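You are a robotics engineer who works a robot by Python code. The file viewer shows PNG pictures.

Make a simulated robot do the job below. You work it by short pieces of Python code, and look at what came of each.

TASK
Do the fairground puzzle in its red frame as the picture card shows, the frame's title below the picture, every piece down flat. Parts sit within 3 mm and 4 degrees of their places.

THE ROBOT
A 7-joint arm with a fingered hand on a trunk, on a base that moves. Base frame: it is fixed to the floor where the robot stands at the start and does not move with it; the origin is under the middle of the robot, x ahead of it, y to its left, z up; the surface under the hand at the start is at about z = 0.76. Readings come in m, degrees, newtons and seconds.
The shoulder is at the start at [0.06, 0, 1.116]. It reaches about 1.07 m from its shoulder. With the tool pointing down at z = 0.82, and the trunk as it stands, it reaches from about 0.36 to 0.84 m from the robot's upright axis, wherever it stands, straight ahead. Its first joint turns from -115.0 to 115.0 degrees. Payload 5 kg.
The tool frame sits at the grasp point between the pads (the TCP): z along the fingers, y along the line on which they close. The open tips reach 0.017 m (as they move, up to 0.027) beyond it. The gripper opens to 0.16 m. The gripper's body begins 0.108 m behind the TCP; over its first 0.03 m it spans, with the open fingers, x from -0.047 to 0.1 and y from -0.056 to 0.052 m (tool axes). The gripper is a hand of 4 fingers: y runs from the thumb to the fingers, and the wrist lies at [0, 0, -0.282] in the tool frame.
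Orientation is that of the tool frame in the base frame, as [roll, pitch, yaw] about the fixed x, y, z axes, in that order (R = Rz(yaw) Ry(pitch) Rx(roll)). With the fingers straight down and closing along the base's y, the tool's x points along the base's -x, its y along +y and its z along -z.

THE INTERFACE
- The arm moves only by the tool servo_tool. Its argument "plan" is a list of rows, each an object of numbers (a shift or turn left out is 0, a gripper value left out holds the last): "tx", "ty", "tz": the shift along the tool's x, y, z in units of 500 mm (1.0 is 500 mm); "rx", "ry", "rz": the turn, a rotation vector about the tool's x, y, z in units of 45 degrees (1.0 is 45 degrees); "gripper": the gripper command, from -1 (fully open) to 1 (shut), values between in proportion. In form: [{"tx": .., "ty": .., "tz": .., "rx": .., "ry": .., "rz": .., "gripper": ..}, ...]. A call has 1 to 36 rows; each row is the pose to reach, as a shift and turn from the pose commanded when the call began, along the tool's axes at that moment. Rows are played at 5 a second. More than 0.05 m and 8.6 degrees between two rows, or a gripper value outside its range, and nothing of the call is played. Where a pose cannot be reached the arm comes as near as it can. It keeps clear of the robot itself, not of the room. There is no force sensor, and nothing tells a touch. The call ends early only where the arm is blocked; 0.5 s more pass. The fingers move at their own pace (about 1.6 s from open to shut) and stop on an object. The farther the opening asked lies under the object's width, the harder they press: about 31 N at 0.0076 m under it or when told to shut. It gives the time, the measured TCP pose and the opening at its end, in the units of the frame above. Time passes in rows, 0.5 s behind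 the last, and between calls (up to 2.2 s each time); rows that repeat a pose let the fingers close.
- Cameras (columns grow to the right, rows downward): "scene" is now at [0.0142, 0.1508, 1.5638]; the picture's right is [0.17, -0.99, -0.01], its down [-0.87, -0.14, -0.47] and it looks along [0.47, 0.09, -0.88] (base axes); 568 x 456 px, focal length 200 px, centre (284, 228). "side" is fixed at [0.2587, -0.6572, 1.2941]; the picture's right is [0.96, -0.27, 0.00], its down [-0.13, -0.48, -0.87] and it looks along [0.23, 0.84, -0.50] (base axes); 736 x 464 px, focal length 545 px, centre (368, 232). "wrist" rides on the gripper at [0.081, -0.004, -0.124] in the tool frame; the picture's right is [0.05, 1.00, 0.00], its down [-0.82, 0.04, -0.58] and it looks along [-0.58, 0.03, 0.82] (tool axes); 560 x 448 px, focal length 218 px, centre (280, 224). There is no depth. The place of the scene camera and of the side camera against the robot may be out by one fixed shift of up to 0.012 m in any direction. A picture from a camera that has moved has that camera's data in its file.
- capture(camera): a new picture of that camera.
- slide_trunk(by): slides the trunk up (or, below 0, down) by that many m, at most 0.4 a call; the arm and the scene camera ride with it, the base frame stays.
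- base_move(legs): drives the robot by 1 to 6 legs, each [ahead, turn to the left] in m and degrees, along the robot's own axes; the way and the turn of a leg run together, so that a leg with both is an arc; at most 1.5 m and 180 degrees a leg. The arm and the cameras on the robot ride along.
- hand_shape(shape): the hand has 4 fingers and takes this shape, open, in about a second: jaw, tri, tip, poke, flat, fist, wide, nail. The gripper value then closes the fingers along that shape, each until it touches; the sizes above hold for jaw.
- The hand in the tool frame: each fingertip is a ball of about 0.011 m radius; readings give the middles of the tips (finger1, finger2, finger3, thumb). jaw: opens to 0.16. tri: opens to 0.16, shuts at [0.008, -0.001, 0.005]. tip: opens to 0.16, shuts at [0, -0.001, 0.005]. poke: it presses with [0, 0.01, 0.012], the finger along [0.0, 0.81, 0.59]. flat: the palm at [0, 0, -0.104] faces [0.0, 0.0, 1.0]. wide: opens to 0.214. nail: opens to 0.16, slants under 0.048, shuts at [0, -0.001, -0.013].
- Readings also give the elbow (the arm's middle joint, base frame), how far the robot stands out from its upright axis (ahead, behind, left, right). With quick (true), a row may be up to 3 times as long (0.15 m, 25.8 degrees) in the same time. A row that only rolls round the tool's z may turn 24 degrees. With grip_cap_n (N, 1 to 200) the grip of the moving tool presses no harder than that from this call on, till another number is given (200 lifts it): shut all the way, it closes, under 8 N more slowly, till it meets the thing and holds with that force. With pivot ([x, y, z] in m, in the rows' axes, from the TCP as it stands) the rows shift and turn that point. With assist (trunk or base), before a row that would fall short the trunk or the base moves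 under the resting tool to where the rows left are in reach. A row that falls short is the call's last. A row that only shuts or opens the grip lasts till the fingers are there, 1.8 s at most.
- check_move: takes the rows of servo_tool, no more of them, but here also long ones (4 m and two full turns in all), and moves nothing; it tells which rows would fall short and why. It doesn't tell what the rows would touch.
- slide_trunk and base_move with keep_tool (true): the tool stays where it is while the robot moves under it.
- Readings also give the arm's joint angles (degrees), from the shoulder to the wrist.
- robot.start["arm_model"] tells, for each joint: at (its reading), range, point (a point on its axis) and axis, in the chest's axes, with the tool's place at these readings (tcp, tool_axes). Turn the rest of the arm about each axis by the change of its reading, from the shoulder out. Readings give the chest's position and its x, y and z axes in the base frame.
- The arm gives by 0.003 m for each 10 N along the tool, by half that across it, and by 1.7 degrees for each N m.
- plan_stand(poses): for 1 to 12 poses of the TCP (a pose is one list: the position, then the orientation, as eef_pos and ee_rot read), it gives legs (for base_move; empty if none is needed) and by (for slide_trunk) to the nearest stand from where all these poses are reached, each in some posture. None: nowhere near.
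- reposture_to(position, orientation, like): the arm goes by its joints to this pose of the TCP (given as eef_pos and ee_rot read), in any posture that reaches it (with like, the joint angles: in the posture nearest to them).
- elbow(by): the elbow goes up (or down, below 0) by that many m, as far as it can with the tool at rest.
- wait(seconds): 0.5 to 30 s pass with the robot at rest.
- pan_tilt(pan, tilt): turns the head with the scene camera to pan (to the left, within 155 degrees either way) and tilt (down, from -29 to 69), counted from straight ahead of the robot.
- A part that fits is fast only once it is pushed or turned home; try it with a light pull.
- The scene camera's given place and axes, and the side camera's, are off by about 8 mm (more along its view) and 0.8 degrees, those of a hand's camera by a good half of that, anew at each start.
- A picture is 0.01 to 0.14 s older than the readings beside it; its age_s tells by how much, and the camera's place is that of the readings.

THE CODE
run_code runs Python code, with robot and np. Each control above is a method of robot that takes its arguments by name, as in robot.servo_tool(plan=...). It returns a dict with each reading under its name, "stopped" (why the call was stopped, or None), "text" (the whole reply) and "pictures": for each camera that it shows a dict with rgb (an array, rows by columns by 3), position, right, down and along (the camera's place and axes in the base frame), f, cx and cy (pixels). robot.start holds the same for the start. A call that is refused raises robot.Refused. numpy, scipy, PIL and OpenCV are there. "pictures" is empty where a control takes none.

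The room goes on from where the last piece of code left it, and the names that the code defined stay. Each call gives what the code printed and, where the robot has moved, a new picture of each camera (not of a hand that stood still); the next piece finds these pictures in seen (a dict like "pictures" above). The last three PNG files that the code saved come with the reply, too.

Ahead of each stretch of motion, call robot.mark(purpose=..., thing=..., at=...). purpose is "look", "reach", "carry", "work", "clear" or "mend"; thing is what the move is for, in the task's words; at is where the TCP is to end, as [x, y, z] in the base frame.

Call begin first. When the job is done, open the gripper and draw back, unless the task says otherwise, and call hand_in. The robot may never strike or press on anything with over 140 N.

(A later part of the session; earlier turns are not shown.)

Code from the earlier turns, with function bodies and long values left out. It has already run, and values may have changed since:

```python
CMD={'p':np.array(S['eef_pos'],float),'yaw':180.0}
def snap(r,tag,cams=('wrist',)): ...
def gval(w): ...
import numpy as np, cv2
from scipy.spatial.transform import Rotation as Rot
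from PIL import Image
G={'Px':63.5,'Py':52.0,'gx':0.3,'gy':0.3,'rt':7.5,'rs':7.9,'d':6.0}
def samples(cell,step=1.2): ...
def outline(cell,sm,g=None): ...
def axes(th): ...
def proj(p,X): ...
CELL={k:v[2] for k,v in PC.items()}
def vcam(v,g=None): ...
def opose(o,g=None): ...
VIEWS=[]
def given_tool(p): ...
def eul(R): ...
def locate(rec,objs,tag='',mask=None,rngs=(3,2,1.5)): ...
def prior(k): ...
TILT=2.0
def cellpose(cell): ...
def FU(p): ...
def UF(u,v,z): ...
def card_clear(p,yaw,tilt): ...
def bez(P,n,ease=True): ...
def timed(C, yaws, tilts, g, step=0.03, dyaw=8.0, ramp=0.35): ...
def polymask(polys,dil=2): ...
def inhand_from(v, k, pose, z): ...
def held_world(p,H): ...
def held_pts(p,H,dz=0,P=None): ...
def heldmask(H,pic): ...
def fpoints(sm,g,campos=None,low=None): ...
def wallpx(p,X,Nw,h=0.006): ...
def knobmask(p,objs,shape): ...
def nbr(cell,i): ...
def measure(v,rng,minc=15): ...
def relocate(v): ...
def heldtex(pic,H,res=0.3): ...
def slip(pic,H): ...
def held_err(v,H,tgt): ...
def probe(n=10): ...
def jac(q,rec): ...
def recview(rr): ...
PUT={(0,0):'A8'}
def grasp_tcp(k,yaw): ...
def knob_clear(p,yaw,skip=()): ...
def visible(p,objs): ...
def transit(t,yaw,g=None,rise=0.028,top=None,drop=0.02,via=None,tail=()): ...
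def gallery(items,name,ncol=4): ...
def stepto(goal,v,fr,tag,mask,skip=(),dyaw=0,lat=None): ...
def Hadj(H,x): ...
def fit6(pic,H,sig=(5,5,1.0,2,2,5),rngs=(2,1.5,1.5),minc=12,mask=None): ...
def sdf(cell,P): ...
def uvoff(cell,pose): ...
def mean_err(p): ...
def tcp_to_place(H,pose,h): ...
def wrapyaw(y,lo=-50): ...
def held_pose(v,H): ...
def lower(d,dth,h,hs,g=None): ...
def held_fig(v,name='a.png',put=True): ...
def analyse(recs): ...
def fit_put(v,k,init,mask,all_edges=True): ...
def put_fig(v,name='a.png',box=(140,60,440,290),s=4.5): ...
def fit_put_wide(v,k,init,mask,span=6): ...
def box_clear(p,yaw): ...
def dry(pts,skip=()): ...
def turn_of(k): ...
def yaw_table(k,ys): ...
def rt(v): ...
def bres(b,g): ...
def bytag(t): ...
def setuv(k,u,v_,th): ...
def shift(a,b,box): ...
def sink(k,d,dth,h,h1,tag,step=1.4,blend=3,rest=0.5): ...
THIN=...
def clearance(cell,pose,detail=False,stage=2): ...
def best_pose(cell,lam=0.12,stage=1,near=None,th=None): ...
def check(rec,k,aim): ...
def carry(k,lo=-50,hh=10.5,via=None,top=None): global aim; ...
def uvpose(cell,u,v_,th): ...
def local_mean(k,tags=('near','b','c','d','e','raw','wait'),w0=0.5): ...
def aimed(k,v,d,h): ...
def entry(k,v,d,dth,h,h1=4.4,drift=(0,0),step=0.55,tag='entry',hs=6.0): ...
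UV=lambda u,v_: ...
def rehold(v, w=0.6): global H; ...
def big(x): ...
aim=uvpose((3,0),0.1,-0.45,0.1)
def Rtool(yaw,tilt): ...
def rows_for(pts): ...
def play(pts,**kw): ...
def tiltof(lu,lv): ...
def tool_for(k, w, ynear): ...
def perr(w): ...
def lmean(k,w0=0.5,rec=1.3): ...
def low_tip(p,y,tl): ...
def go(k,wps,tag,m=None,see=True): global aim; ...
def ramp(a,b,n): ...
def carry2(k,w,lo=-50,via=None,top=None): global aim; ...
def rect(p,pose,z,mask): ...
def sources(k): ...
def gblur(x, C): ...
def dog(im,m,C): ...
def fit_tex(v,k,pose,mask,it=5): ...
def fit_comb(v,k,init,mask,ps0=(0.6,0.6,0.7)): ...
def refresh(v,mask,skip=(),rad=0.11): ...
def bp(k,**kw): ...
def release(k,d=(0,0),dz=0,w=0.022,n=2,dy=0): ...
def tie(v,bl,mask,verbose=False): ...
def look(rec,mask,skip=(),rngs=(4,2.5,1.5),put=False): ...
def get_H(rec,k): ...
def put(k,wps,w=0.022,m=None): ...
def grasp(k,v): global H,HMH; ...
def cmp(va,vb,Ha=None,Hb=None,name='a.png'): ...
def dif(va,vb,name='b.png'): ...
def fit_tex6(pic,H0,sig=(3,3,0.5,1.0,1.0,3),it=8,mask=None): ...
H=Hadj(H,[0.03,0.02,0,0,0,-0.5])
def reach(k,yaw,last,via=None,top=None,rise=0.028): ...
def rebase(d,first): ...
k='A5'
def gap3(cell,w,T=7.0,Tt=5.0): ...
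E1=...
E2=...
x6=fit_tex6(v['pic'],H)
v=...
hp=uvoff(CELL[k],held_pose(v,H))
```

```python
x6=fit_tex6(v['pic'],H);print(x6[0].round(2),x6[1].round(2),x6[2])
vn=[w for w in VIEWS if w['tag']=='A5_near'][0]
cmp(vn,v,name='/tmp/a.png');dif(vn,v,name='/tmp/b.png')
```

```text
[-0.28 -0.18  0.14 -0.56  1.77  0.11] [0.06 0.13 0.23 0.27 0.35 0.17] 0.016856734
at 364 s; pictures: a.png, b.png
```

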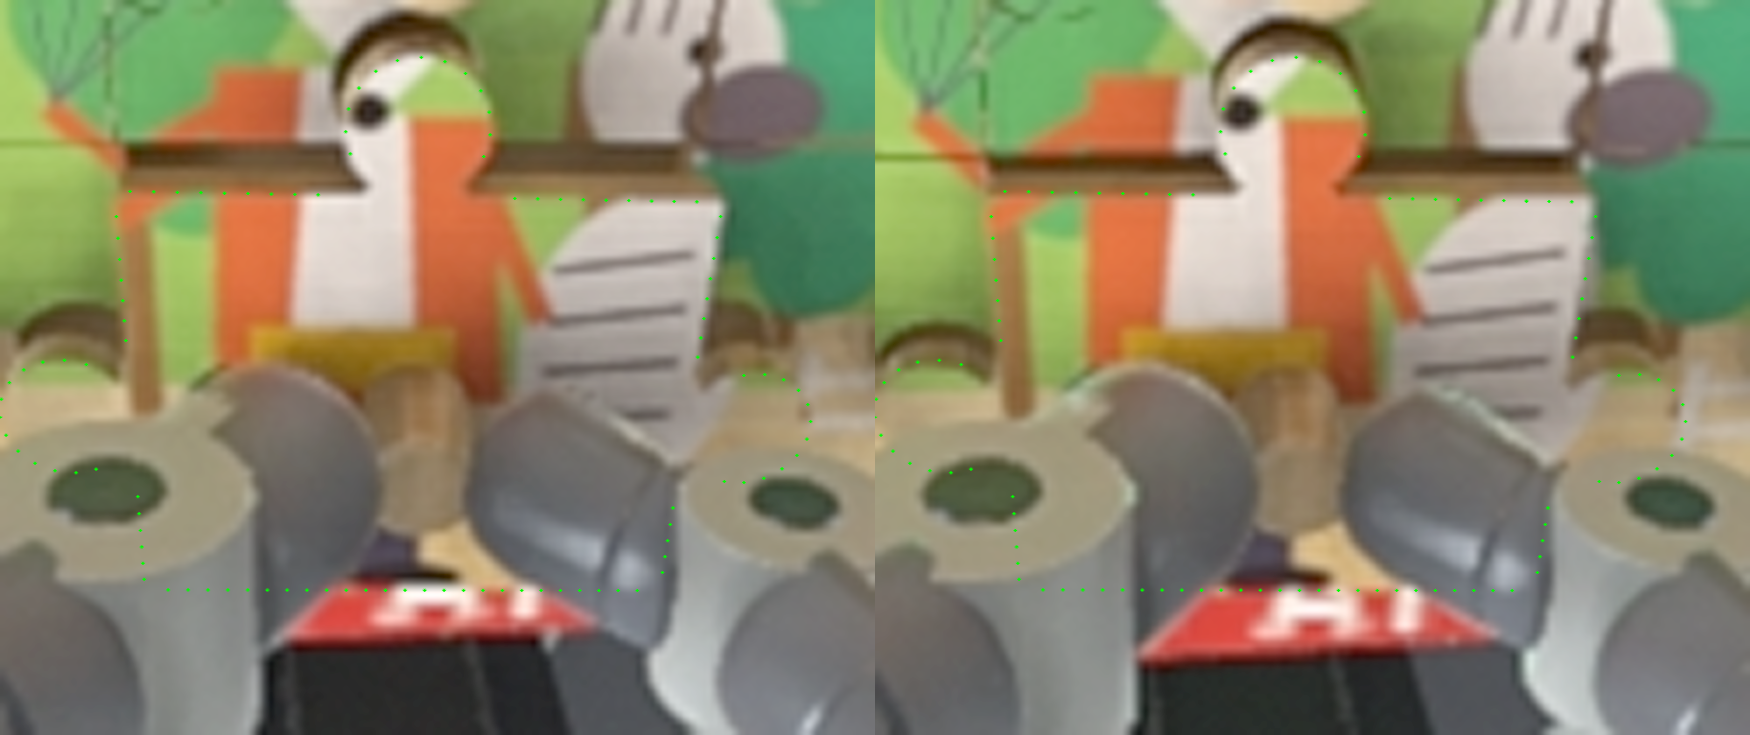

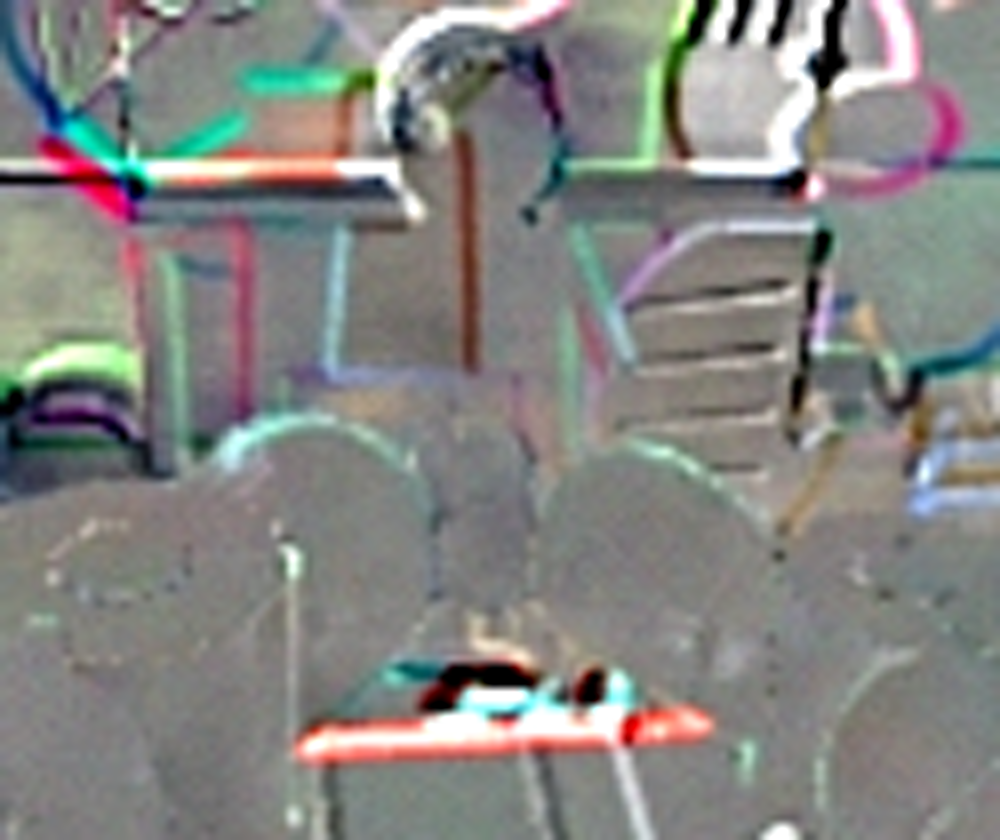

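```python
v=go(k,[(-0.2,-0.3,0.2,9.7,6,-2),(-0.5,-0.25,0.2,9.4,5.8,-1.5),(-0.6,-0.3,0.2,9.0,5.5,-1)],'b2');held_fig(v)
x6=fit_tex6(v['pic'],H);print(x6[0].round(2),x6[1].round(2),x6[2])
```

```text
mean err [-0.96 -0.2  -0.92  0.02]
A5_b2 t=364.9 vis-cmd [ 0.28 -0.57 -1.16] [0.03 0.21 0.16] n 72 laid 13 res 0.07 sd [0.13 0.14 0.08]
slip [-0.03 -0.02  0.37] edge fit [ 0.06 -0.08 -0.36  0.52  1.61  0.17] res 0.11
to go (u,v) [-0.72 -0.98] turn -0.07 piece top over seat 8.76 lean u,v [ 4.32 -1.38]
at [0.12 0.68 0.27] gaps1 {'rim': 1.6, 'A3': 1.11, 'C7': 1.2, 'A6': -0.65, 'C8': 1.3, 'A2': 0.65} gaps2 {'rim': 1.6, 'A3': 1.11, 'C7': -0.65, 'A6': -0.65, 'C8': 1.3, 'A2': -0.24}
this err [ 0.21 -0.55 -1.16  0.16] width 0.0088
   A4 (1, 1) [-0.29 -0.15 -0.09] tex [-0.28 -0.15 -0.06] was [-0.37 -0.26 -0.29] sd [0.11 0.1  0.25] 0 
   A3 (2, 0) [ 0.03 -0.64 -0.62] tex [ 0.03 -0.64 -0.62] was [ 0.01 -0.53 -0.67] sd [0.07 0.07 0.11] 0 
   C7 (3, 0) [-0.6  -0.94  0.  ] tex [-0.61 -0.94  0.  ] was [-0.38 -0.88 -0.06] sd [0.12 0.1  0.18] 0 
   A6 (2, 1) [-0.44 -0.6  -0.07] tex [-0.44 -0.6  -0.08] was [-0.43 -0.68  0.09] sd [0.08 0.07 0.13] 0 
   C8 (2, 2) [-0.04  0.04  1.14] tex [-0.04  0.04  1.14] was [-0.03  0.04  1.14] sd [0.08 0.08 0.14] 0 
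   A2 (3, 2) [ 0.   -0.1   0.32] tex [ 0.   -0.1   0.32] was [-0.04 -0.06  0.32] sd [0.08 0.08 0.16] 0 
[-0.09 -0.04  0.15 -0.22  1.32  0.15] [0.06 0.13 0.24 0.27 0.35 0.17] 0.017126646
at 365 s; pictures: scene, wrist, side, a.png
```

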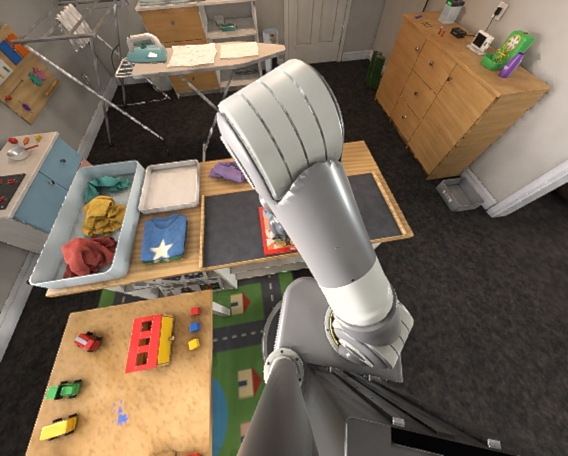

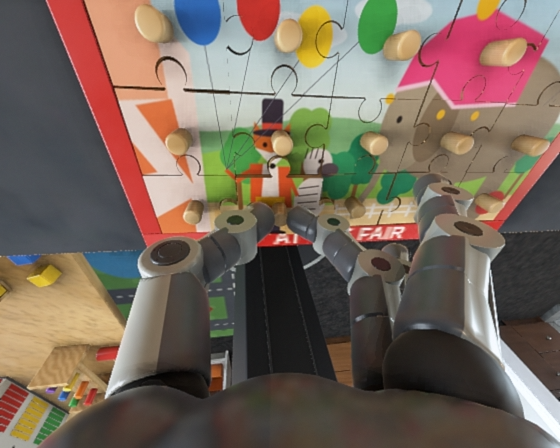

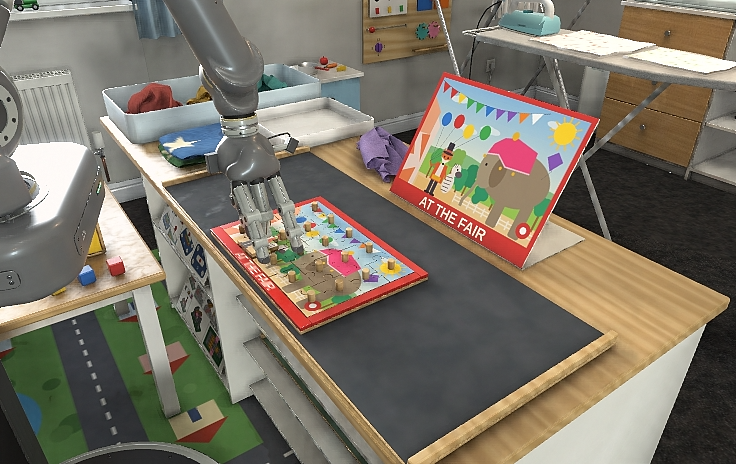

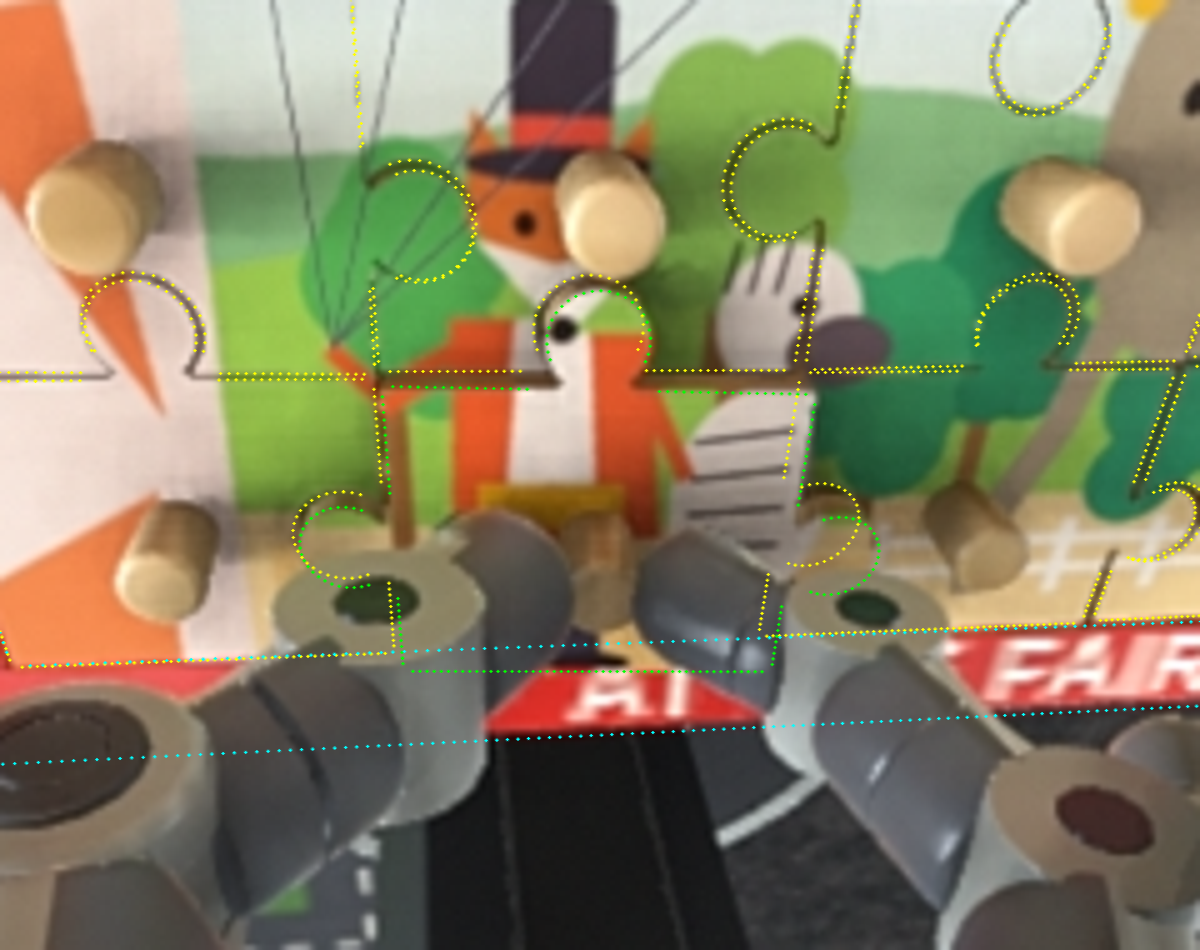

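```python
x=0.6*x6[0]+0.4*v['x6'];x[2]=0;x[3]=-0.1;print(x.round(2))
H=Hadj(H,x);H['pic']=v['pic'];print(held_err(v,H,aim))
W=[(-0.8,-0.65,0.2,9.3,5.5,-1.4),(-1.0,-0.75,0.2,9.4,6.3,-2),(-1.0,-0.75,0.2,9.2,7,-2.5),(-1.0,-0.75,0.2,8.7,7,-2.5),(-1.0,-0.7,0.2,8.2,7,-2.5),(-1.0,-0.65,0.2,7.7,7,-2.5)]
for w in W: print(w,gap3((3,1),(*w[:4],w[4]-2.5,w[5]-0.5),T=6))
v=go(k,W,'entry');held_fig(v)
x6=fit_tex6(v['pic'],H);print(x6[0].round(2),x6[1].round(2),x6[2])
```

```text
[-0.03 -0.06  0.   -0.1   1.44  0.16]
to go (u,v) [-0.69 -0.92] turn -0.23 piece top over seat 8.76 lean u,v [ 2.88 -1.49]
(array([-1.10051682,  0.34403669]), np.float64(-0.22651549606405297), np.float64(8.762481840056239))
(-0.8, -0.65, 0.2, 9.3, 5.5, -1.4) {}
(-1.0, -0.75, 0.2, 9.4, 6.3, -2) {}
(-1.0, -0.75, 0.2, 9.2, 7, -2.5) {'A3': 1.22, 'C7': 0.94, 'A6': 1.46}
(-1.0, -0.75, 0.2, 8.7, 7, -2.5) {'A3': 1.19, 'C7': 0.9, 'A6': 1.42}
(-1.0, -0.7, 0.2, 8.2, 7, -2.5) {'A3': 1.11, 'C7': 0.81, 'A6': 1.33}
(-1.0, -0.65, 0.2, 7.7, 7, -2.5) {'A3': 1.03, 'C7': 0.69, 'A6': 1.25}
mean err [-0.51 -0.33 -1.02  0.07]
A5_entry t=366.4 vis-cmd [-0.95 -0.19 -1.08] [ 0.17  0.   -0.02] n 73 laid 13 res 0.08 sd [0.13 0.14 0.08]
slip [-0.04 -0.06 -0.4 ] edge fit [-0.06 -0.19 -0.33  0.36  0.37 -0.69] res 0.17
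to go (u,v) [0.34 0.34] turn 0.27 piece top over seat 7.63 lean u,v [ 4.32 -2.72]
at [-1.34 -0.99 -0.07] gaps1 {'rim': 0.05, 'A3': 0.78, 'C7': 0.07, 'A6': 1.19, 'C8': 2.9, 'A2': 2.0} gaps2 {'rim': 0.05, 'A3': 0.78, 'C7': 0.07, 'A6': -0.08, 'C8': 2.9, 'A2': -0.45}
this err [-0.95 -0.13 -1.08 -0.02] width 0.0088
   A4 (1, 1) [-0.38 -0.28 -0.22] tex [-0.38 -0.28 -0.24] was [-0.29 -0.15 -0.09] sd [0.12 0.11 0.27] 0 
   A3 (2, 0) [ 0.02 -0.64 -0.63] tex [ 0.02 -0.64 -0.63] was [ 0.03 -0.64 -0.62] sd [0.07 0.07 0.11] 0 
   C7 (3, 0) [-0.6  -0.96 -0.04] tex [-0.6  -0.96 -0.04] was [-0.6  -0.94  0.  ] sd [0.12 0.1  0.18] 0 
   A6 (2, 1) [-0.41 -0.61 -0.03] tex [-0.41 -0.61 -0.03] was [-0.44 -0.6  -0.07] sd [0.08 0.07 0.13] 0 
   C8 (2, 2) [-0.04  0.03  1.16] tex [-0.04  0.03  1.17] was [-0.04  0.04  1.14] sd [0.08 0.08 0.14] 0 
   A2 (3, 2) [ 0.02 -0.11  0.39] tex [ 0.02 -0.1   0.39] was [ 0.   -0.1   0.32] sd [0.08 0.08 0.15] 5 
[-0.17 -0.03  0.18 -0.36  0.44 -0.69] [0.06 0.13 0.24 0.27 0.35 0.17] 0.017014321
at 366 s; pictures: scene, wrist, side, a.png
```

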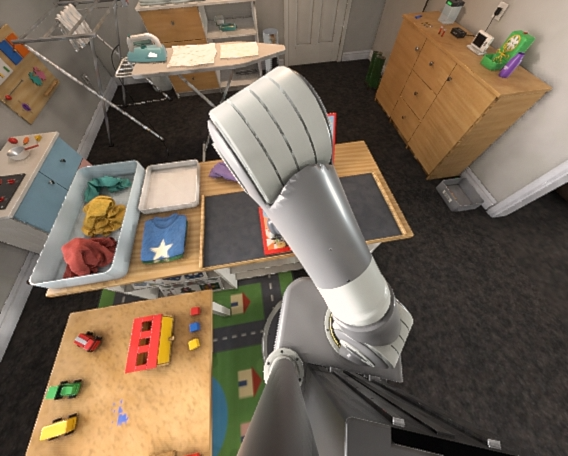

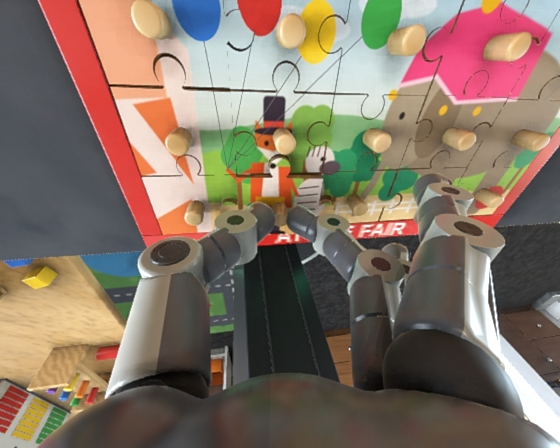

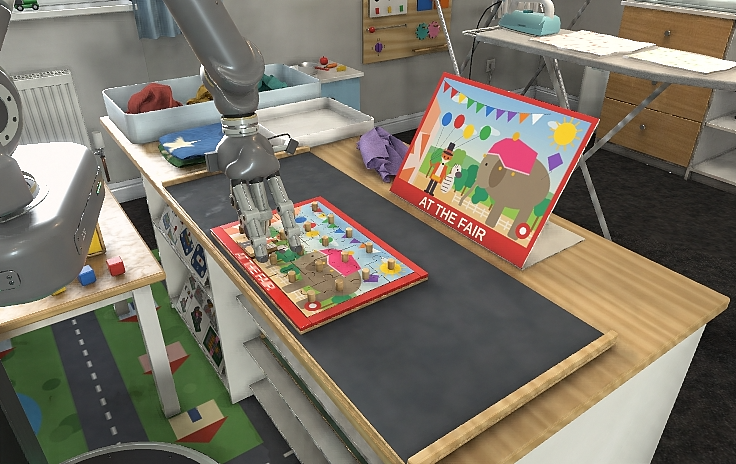

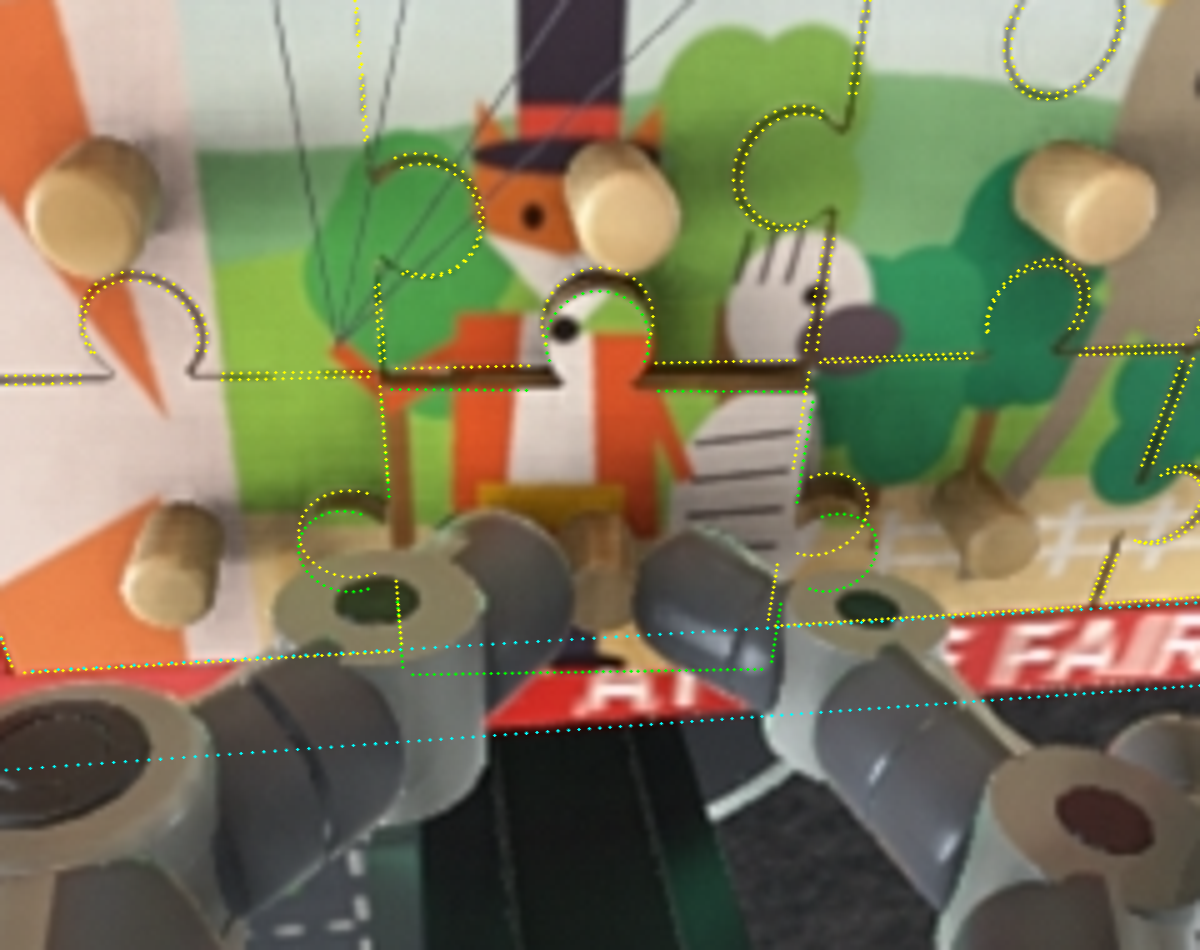

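```python
vb2=[w for w in VIEWS if w['tag']=='A5_b2'][0];vb=[w for w in VIEWS if w['tag']=='A5_b'][0];vsh=[w for w in VIEWS if w['tag']=='A5_shut'][0]
def feat(va,vb_,c,r=5):
    A=cv2.cvtColor(va['pic']['rgb'],cv2.COLOR_RGB2GRAY).astype(np.float32);B=cv2.cvtColor(vb_['pic']['rgb'],cv2.COLOR_RGB2GRAY).astype(np.float32)
    A=np.log(A+10);B=np.log(B+10);best=None
    ta=cv2.getRectSubPix(A,(2*r+1,2*r+1),c);ta=(ta-ta.mean())/ta.std()
    for dx in np.arange(-2,2.01,0.05):
        for dy in np.arange(-2,2.01,0.05):
            tb=cv2.getRectSubPix(B,(2*r+1,2*r+1),(c[0]+dx,c[1]+dy));s=(ta*(tb-tb.mean())/tb.std()).mean()
            if best is None or s>best[0]: best=(s,dx,dy)
    return np.round(best[1:],2)
Hp=lambda uv:proj(v['pic'],held_pts(v['pic'],H,0,np.array(uv,float)))
Q=[(-14,10),(22,14),(2,30),(-27,17)];print(Hp(Q).round(1))
for w_ in (vn,vb,vb2,v): print(w_['tag'],[feat(vsh,w_,tuple(map(float,c)),4).tolist() for c in Hp(Q)])
dif(vb2,v,name='/tmp/b.png');cmp(vb2,v,name='/tmp/a.png')
```

```text
[[261.1 197.4]
 [308.3 192.6]
 [283.3 172.4]
 [243.3 188.9]]
A5_near [[-0.4, -1.05], [-2.0, -0.1], [-0.5, 0.3], [-0.45, 2.0]]
A5_b [[-0.9, -0.15], [2.0, -0.9], [-1.25, 0.8], [-0.85, 2.0]]
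A5_b2 [[-0.6, -0.8], [2.0, -0.85], [-0.75, 0.4], [-0.65, 2.0]]
A5_entry [[-0.55, -0.85], [-2.0, -0.1], [-0.4, 0.45], [-0.55, 2.0]]
at 366 s; pictures: b.png, a.png
```

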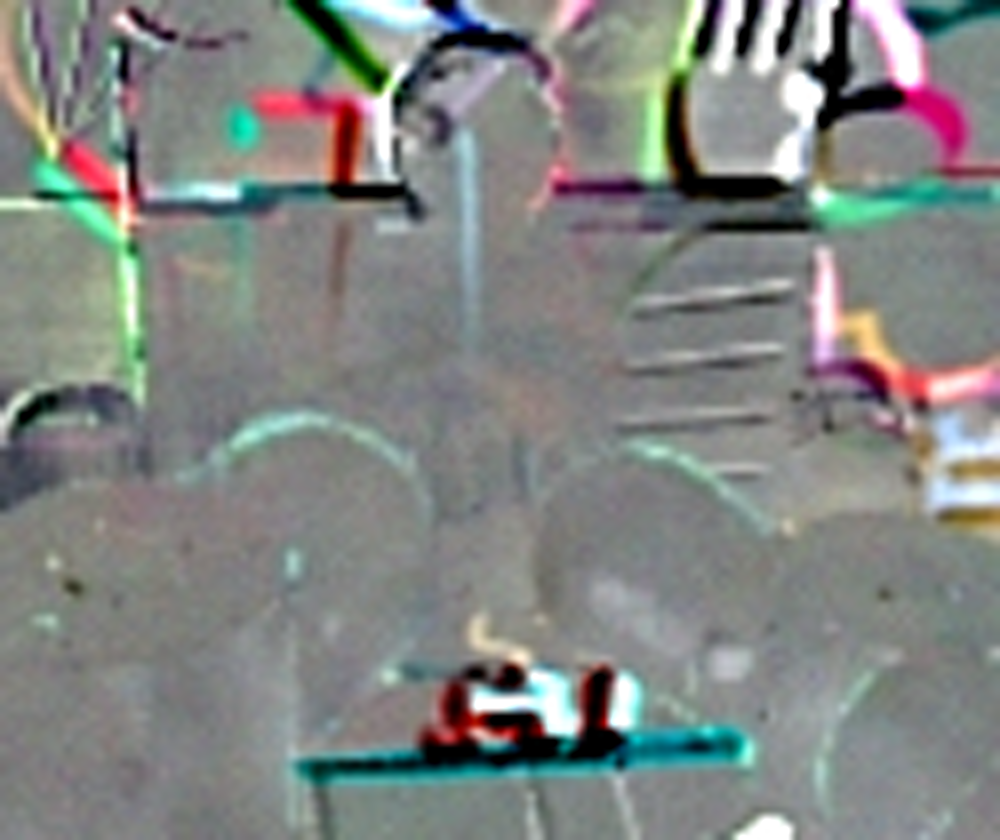

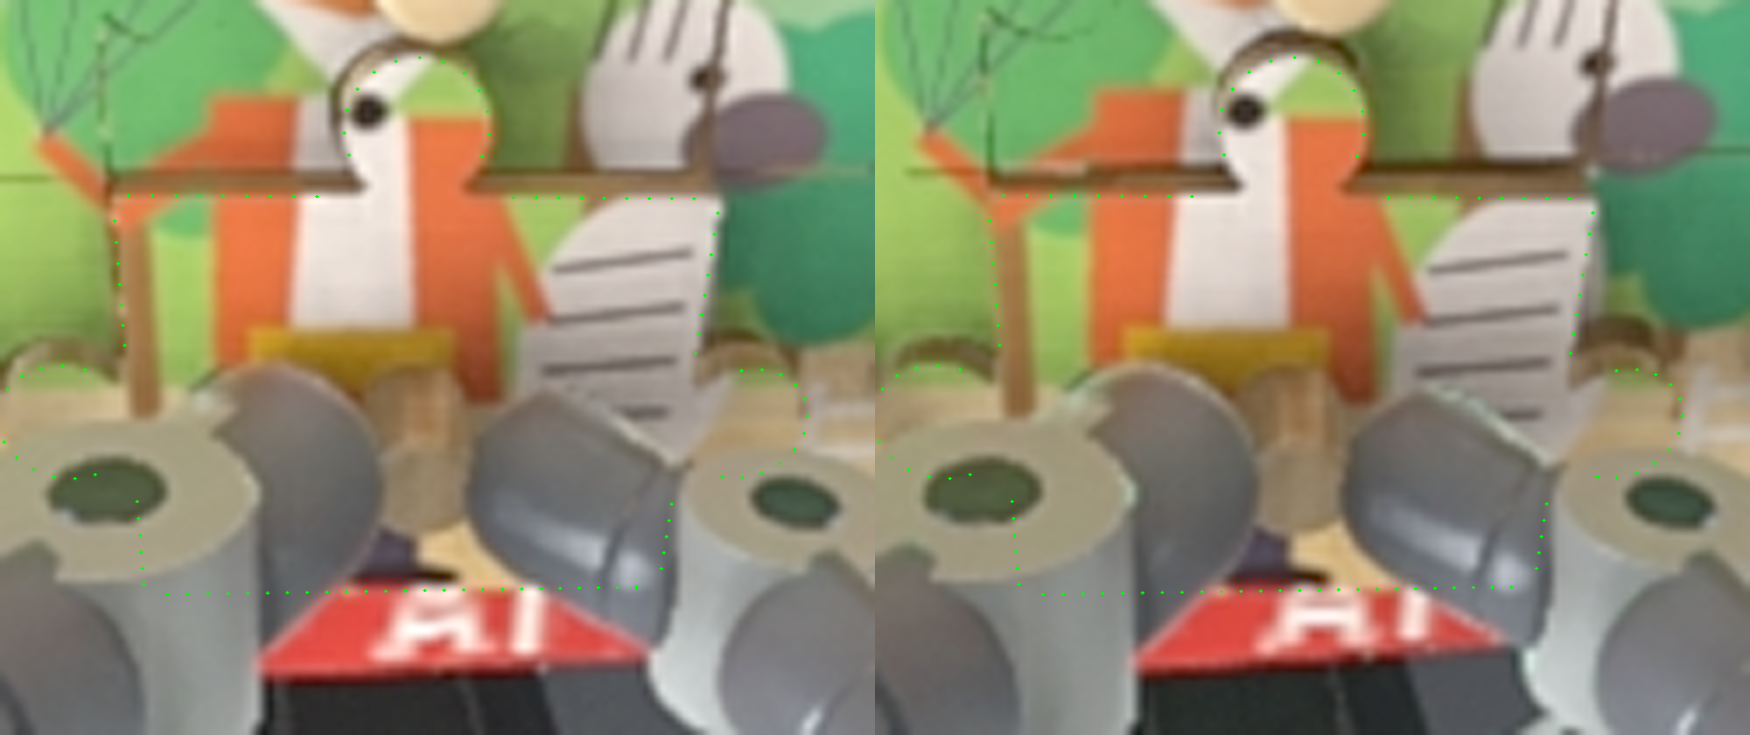

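```python
W=[(-0.8,-0.4,0.5,7.6,6.8,-2.2),(-0.8,-0.45,0.5,7.0,6.5,-1.7),(-0.8,-0.45,0.5,6.3,6.2,-1.2),(-0.7,-0.45,0.5,5.6,5.8,-0.8),(-0.6,-0.45,0.5,5.0,5.2,-0.4),(-0.5,-0.4,0.5,4.4,4.6,0),(-0.35,-0.4,0.5,3.8,4.0,0),(-0.3,-0.4,0.5,3.2,3.5,0)]
for w in W: print(w,gap3((3,1),(*w[:2],w[2]-0.3,w[3],w[4]-2.7,w[5]-0.3),T=6.5))
v=go(k,W,'entry2');held_fig(v)
x6=fit_tex6(v['pic'],H);print(x6[0].round(2),x6[1].round(2),x6[2])
```

```text
(-0.8, -0.4, 0.5, 7.6, 6.8, -2.2) {'rim': 0.26, 'A3': 0.9, 'C7': 0.58, 'A6': 0.93}
(-0.8, -0.45, 0.5, 7.0, 6.5, -1.7) {'rim': 0.27, 'A3': 0.83, 'C7': 0.59, 'A6': 0.9}
(-0.8, -0.45, 0.5, 6.3, 6.2, -1.2) {'rim': 0.33, 'A3': 0.73, 'C7': 0.55, 'A6': 0.69}
(-0.7, -0.45, 0.5, 5.6, 5.8, -0.8) {'rim': 0.38, 'A3': 0.74, 'C7': 0.49, 'A6': 0.66}
(-0.6, -0.45, 0.5, 5.0, 5.2, -0.4) {'rim': 0.43, 'A3': 0.75, 'C7': 0.44, 'A6': 0.59, 'C8': 1.85, 'A2': 1.11}
(-0.5, -0.4, 0.5, 4.4, 4.6, 0) {'rim': 0.53, 'A3': 0.73, 'C7': 0.34, 'A6': 0.49, 'C8': 1.79, 'A2': 1.07}
(-0.35, -0.4, 0.5, 3.8, 4.0, 0) {'rim': 0.53, 'A3': 0.82, 'C7': 0.31, 'A6': 0.49, 'C8': 1.7, 'A2': 0.72}
(-0.3, -0.4, 0.5, 3.2, 3.5, 0) {'rim': 0.53, 'A3': 0.83, 'C7': 0.31, 'A6': 0.49, 'C8': 1.7, 'A2': 0.73}
mean err [-0.66 -0.26 -1.04  0.04]
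A5_entry2 t=368.3 vis-cmd [-0.06 -0.66 -1.06] [-0.04  0.02  0.08] n 67 laid 11 res 0.05 sd [0.14 0.15 0.08]
slip [-0.04 -0.04 -0.18] edge fit [-0.8   1.06  2.    1.98  0.97 -0.75] res 0.14
to go (u,v) [-0.58 -0.42] turn -0.02 piece top over seat 3.18 lean u,v [ 1.02 -0.33]
at [0.28 0.02 0.52] gaps1 {'rim': 0.81, 'A3': 1.15, 'C7': 1.48, 'A6': -0.12, 'C8': 1.27, 'A2': 0.51} gaps2 {'rim': 0.81, 'A3': 1.15, 'C7': -0.11, 'A6': -0.12, 'C8': 1.27, 'A2': 0.13}
this err [-0.07 -0.67 -1.06  0.08] width 0.0087
   A4 (1, 1) [-0.33 -0.31 -0.12] tex [-0.33 -0.31 -0.1 ] was [-0.38 -0.28 -0.22] sd [0.11 0.1  0.25] 0 
   A3 (2, 0) [-0.05 -0.72 -0.56] tex [-0.05 -0.72 -0.56] was [ 0.02 -0.64 -0.63] sd [0.07 0.07 0.11] 0 
   C7 (3, 0) [-0.44 -0.82  0.32] tex [-0.42 -0.82  0.35] was [-0.6  -0.96 -0.04] sd [0.12 0.1  0.18] 0 
   A6 (2, 1) [-0.4  -0.4   0.14] tex [-0.4  -0.39  0.15] was [-0.41 -0.61 -0.03] sd [0.08 0.08 0.14] 0 
   C8 (2, 2) [-0.03 -0.04  1.03] tex [-0.03 -0.04  1.03] was [-0.04  0.03  1.16] sd [0.08 0.08 0.14] 0 
   A2 (3, 2) [-0.03 -0.11  0.18] tex [-0.03 -0.11  0.17] was [ 0.02 -0.11  0.39] sd [0.08 0.08 0.15] 0 
[-0.11  0.03  0.22 -0.27 -0.36 -0.17] [0.06 0.13 0.24 0.28 0.36 0.17] 0.017432202
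at 368 s; pictures: scene, wrist, side, a.png
```

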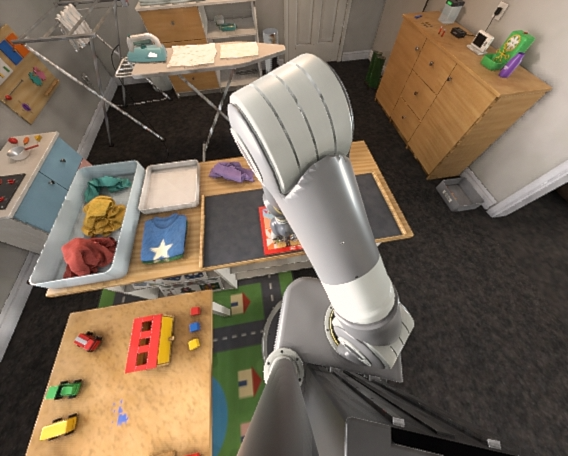

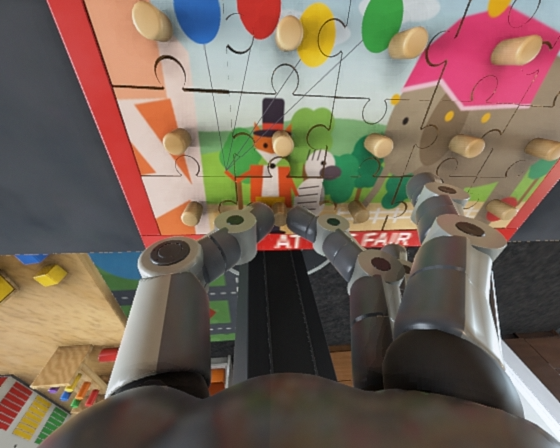

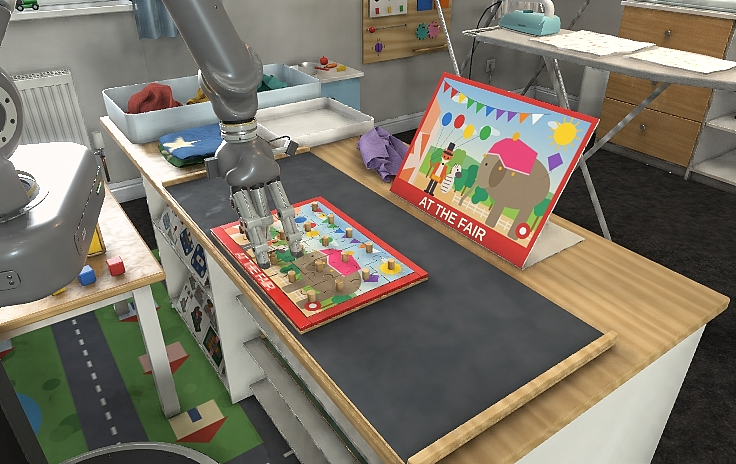

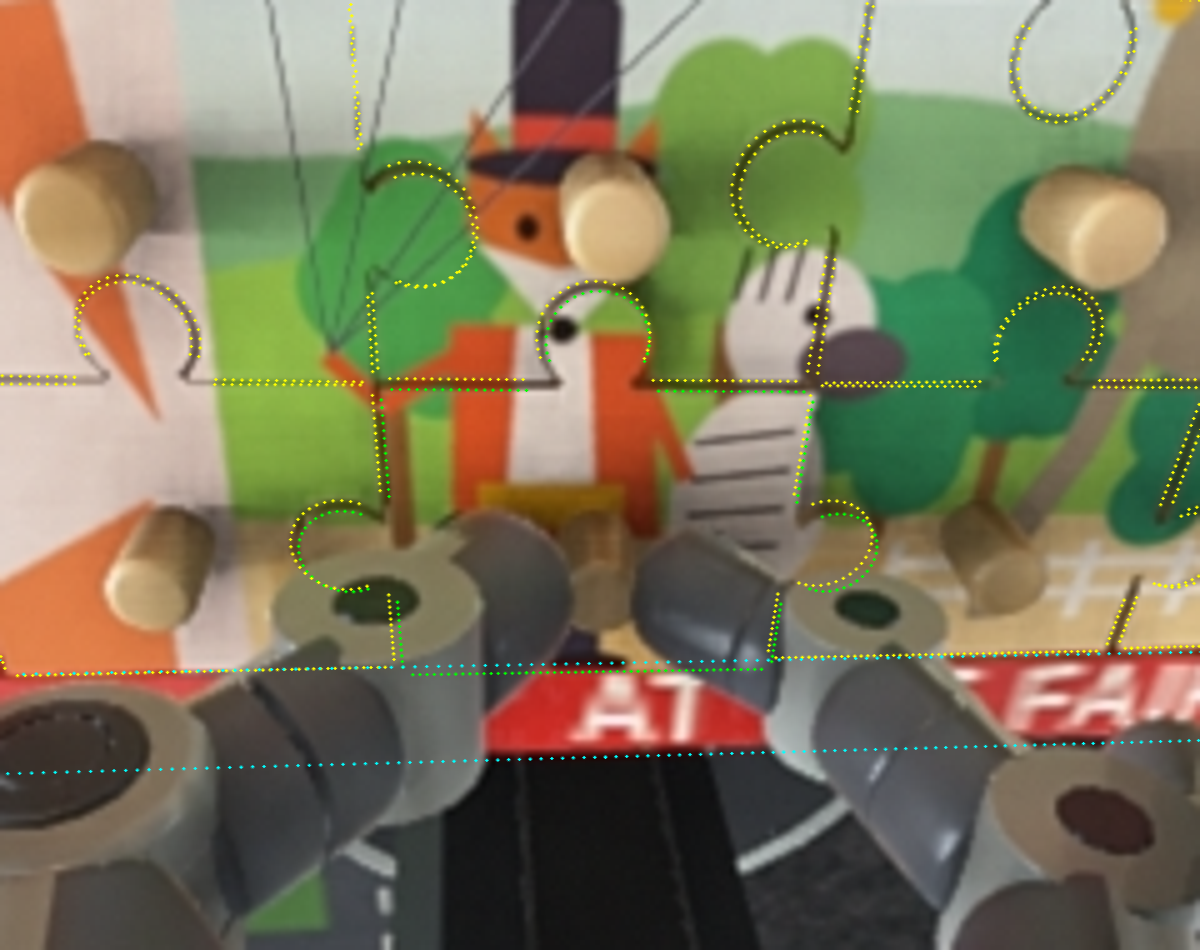

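```python
v=put(k,[(-0.3,-0.4,0.4,2.8,2.5,0),(-0.3,-0.4,0.3,2.4,1.5,0),(-0.3,-0.4,0.3,2.2,1.0,0)]);put_fig(v)
```

```text
A5_open t=370.4 vis-cmd [-1.12 -0.43 -0.99] [ 0.19 -0.01  0.05] n 59 laid 11 res 0.07 sd [0.14 0.15 0.08]
laid A5 [-0.3  -1.    0.06] sd [0.08 0.09 0.16] 0 held said [-0.61 -1.03  0.29] h 2.3
   A4 (1, 1) [-0.41 -0.39 -0.19] tex [-0.41 -0.4  -0.2 ] was [-0.33 -0.31 -0.12] sd [0.12 0.11 0.27] 0 
   A3 (2, 0) [-0.06 -0.69 -0.59] tex [-0.06 -0.69 -0.59] was [-0.05 -0.72 -0.56] sd [0.07 0.07 0.11] 0 
   C7 (3, 0) [-0.46 -0.57  0.35] tex [-0.46 -0.55  0.35] was [-0.44 -0.82  0.32] sd [0.15 0.1  0.19] 0 
   A6 (2, 1) [-0.4  -0.37  0.12] tex [-0.4  -0.37  0.12] was [-0.4  -0.4   0.14] sd [0.08 0.07 0.13] 0 
   C8 (2, 2) [-0.03 -0.03  1.04] tex [-0.03 -0.03  1.04] was [-0.03 -0.04  1.03] sd [0.08 0.08 0.14] 0 
   A2 (3, 2) [ 0.02 -0.08  0.21] tex [ 0.02 -0.08  0.21] was [-0.03 -0.11  0.18] sd [0.08 0.08 0.13] 0
at 370 s; pictures: scene, wrist, side, a.png
```

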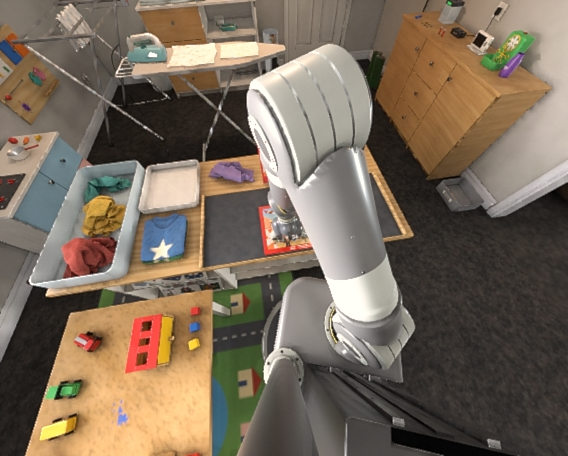

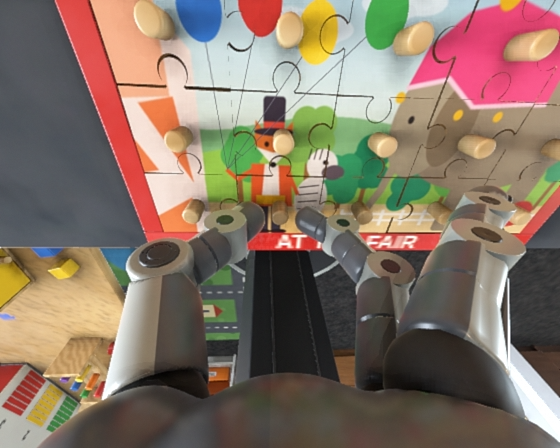

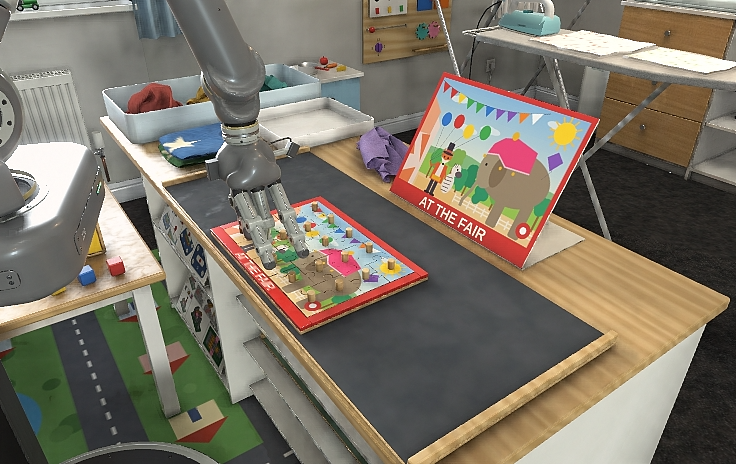

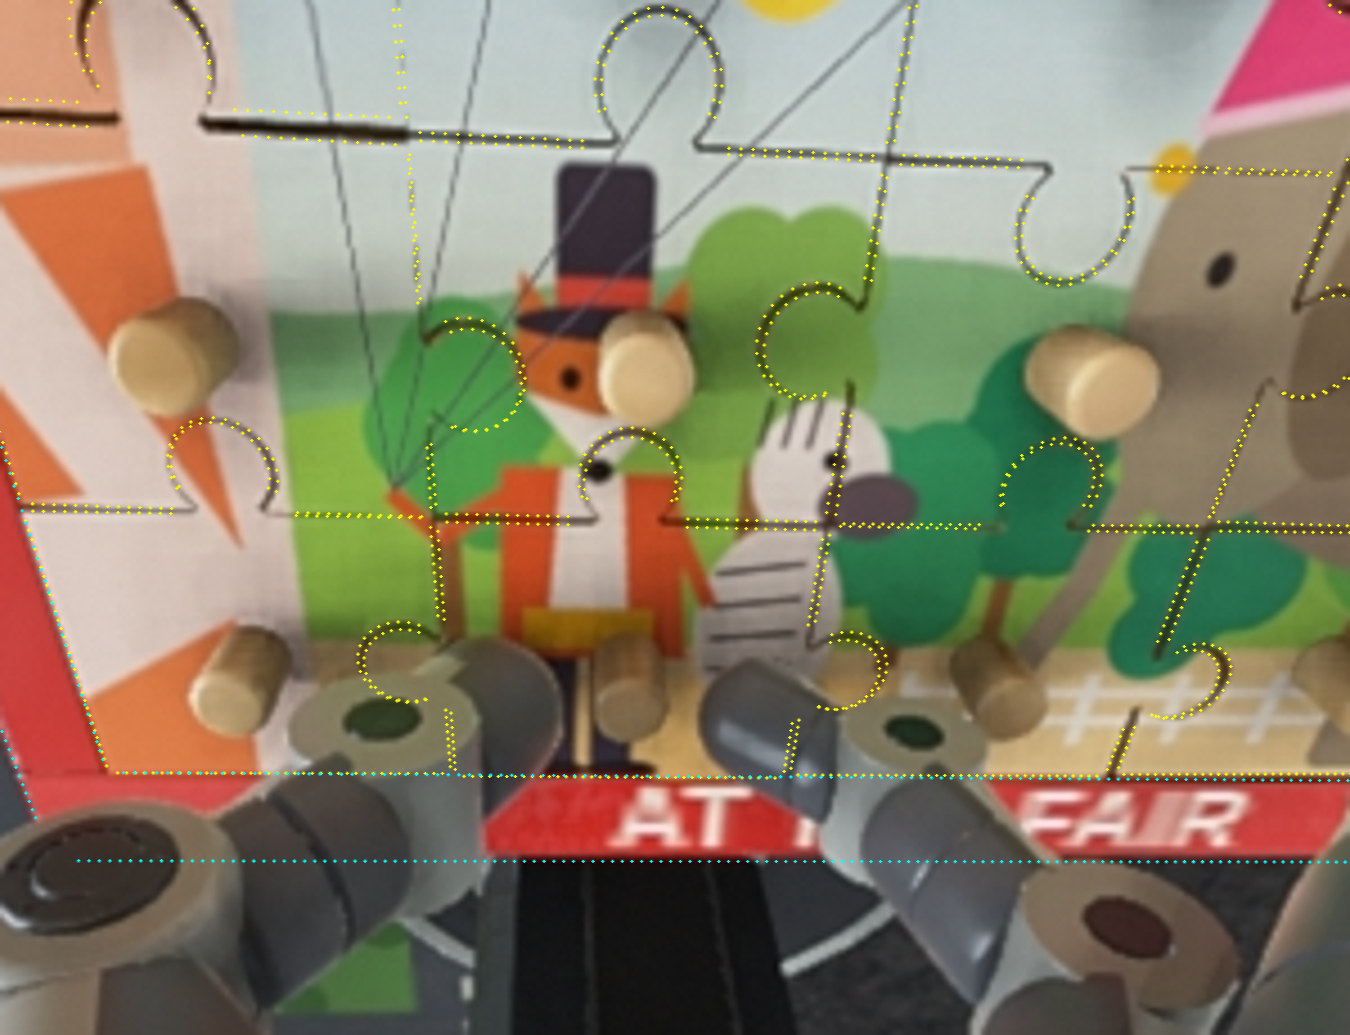

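```python
p0=CMD['p'].copy();y0=CMD['yaw'];tl0=CMD['tilt']
end=np.r_[np.array([G['Fx'],G['Fy']])/1000+UV(0,-15)/1000,0.965]
pts=[(p0+[0,0,0.005],y0,tl0,None),(p0+[0,0,0.016],y0,TILT,None),(p0+[0,0,0.034],y0,TILT,None)]
a=p0+[0,0,0.034];c=np.r_[a[:2],0.90]
for s_,g in zip((0.18,0.38,0.58,0.76,0.9,0.97,1,1),(None,-0.2,-0.6,-1,-1,-1,-1,-1)):
    pts.append(((1-s_)**2*a+2*s_*(1-s_)*c+s_**2*end,y0,TILT,g))
print(gval(0.022),[np.round(np.linalg.norm(pts[i+1][0]-pts[i][0]),3) for i in range(len(pts)-1)])
assert dry(pts,('A5',))
robot.mark(purpose='clear',thing='the finished fairground puzzle',at=[float(x) for x in end])
r=play(pts);rec=snap(r,'A5_end',('wrist','side','scene'));print(r['width'],r['eef_pos'],r['stopped'])
Image.fromarray(rec['pics']['wrist']['rgb']).resize((1400,1120),Image.LANCZOS).save('/tmp/a.png')
Image.fromarray(rec['pics']['side']['rgb'][60:350,190:610]).resize((1470,1015),Image.LANCZOS).save('/tmp/b.png')
```

```text
0.7250000000000001 [np.float64(0.011), np.float64(0.018), np.float64(0.022), np.float64(0.027), np.float64(0.031), np.float64(0.032), np.float64(0.028), np.float64(0.015), np.float64(0.007), np.float64(0.0)]
11 rows; every row is in reach ; card 0.286 rails 0.027 knobs 0.0214 A7
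0.16 [0.3795, 0.1634, 0.9641] None
at 373 s; pictures: scene, wrist, side, a.png, b.png
```

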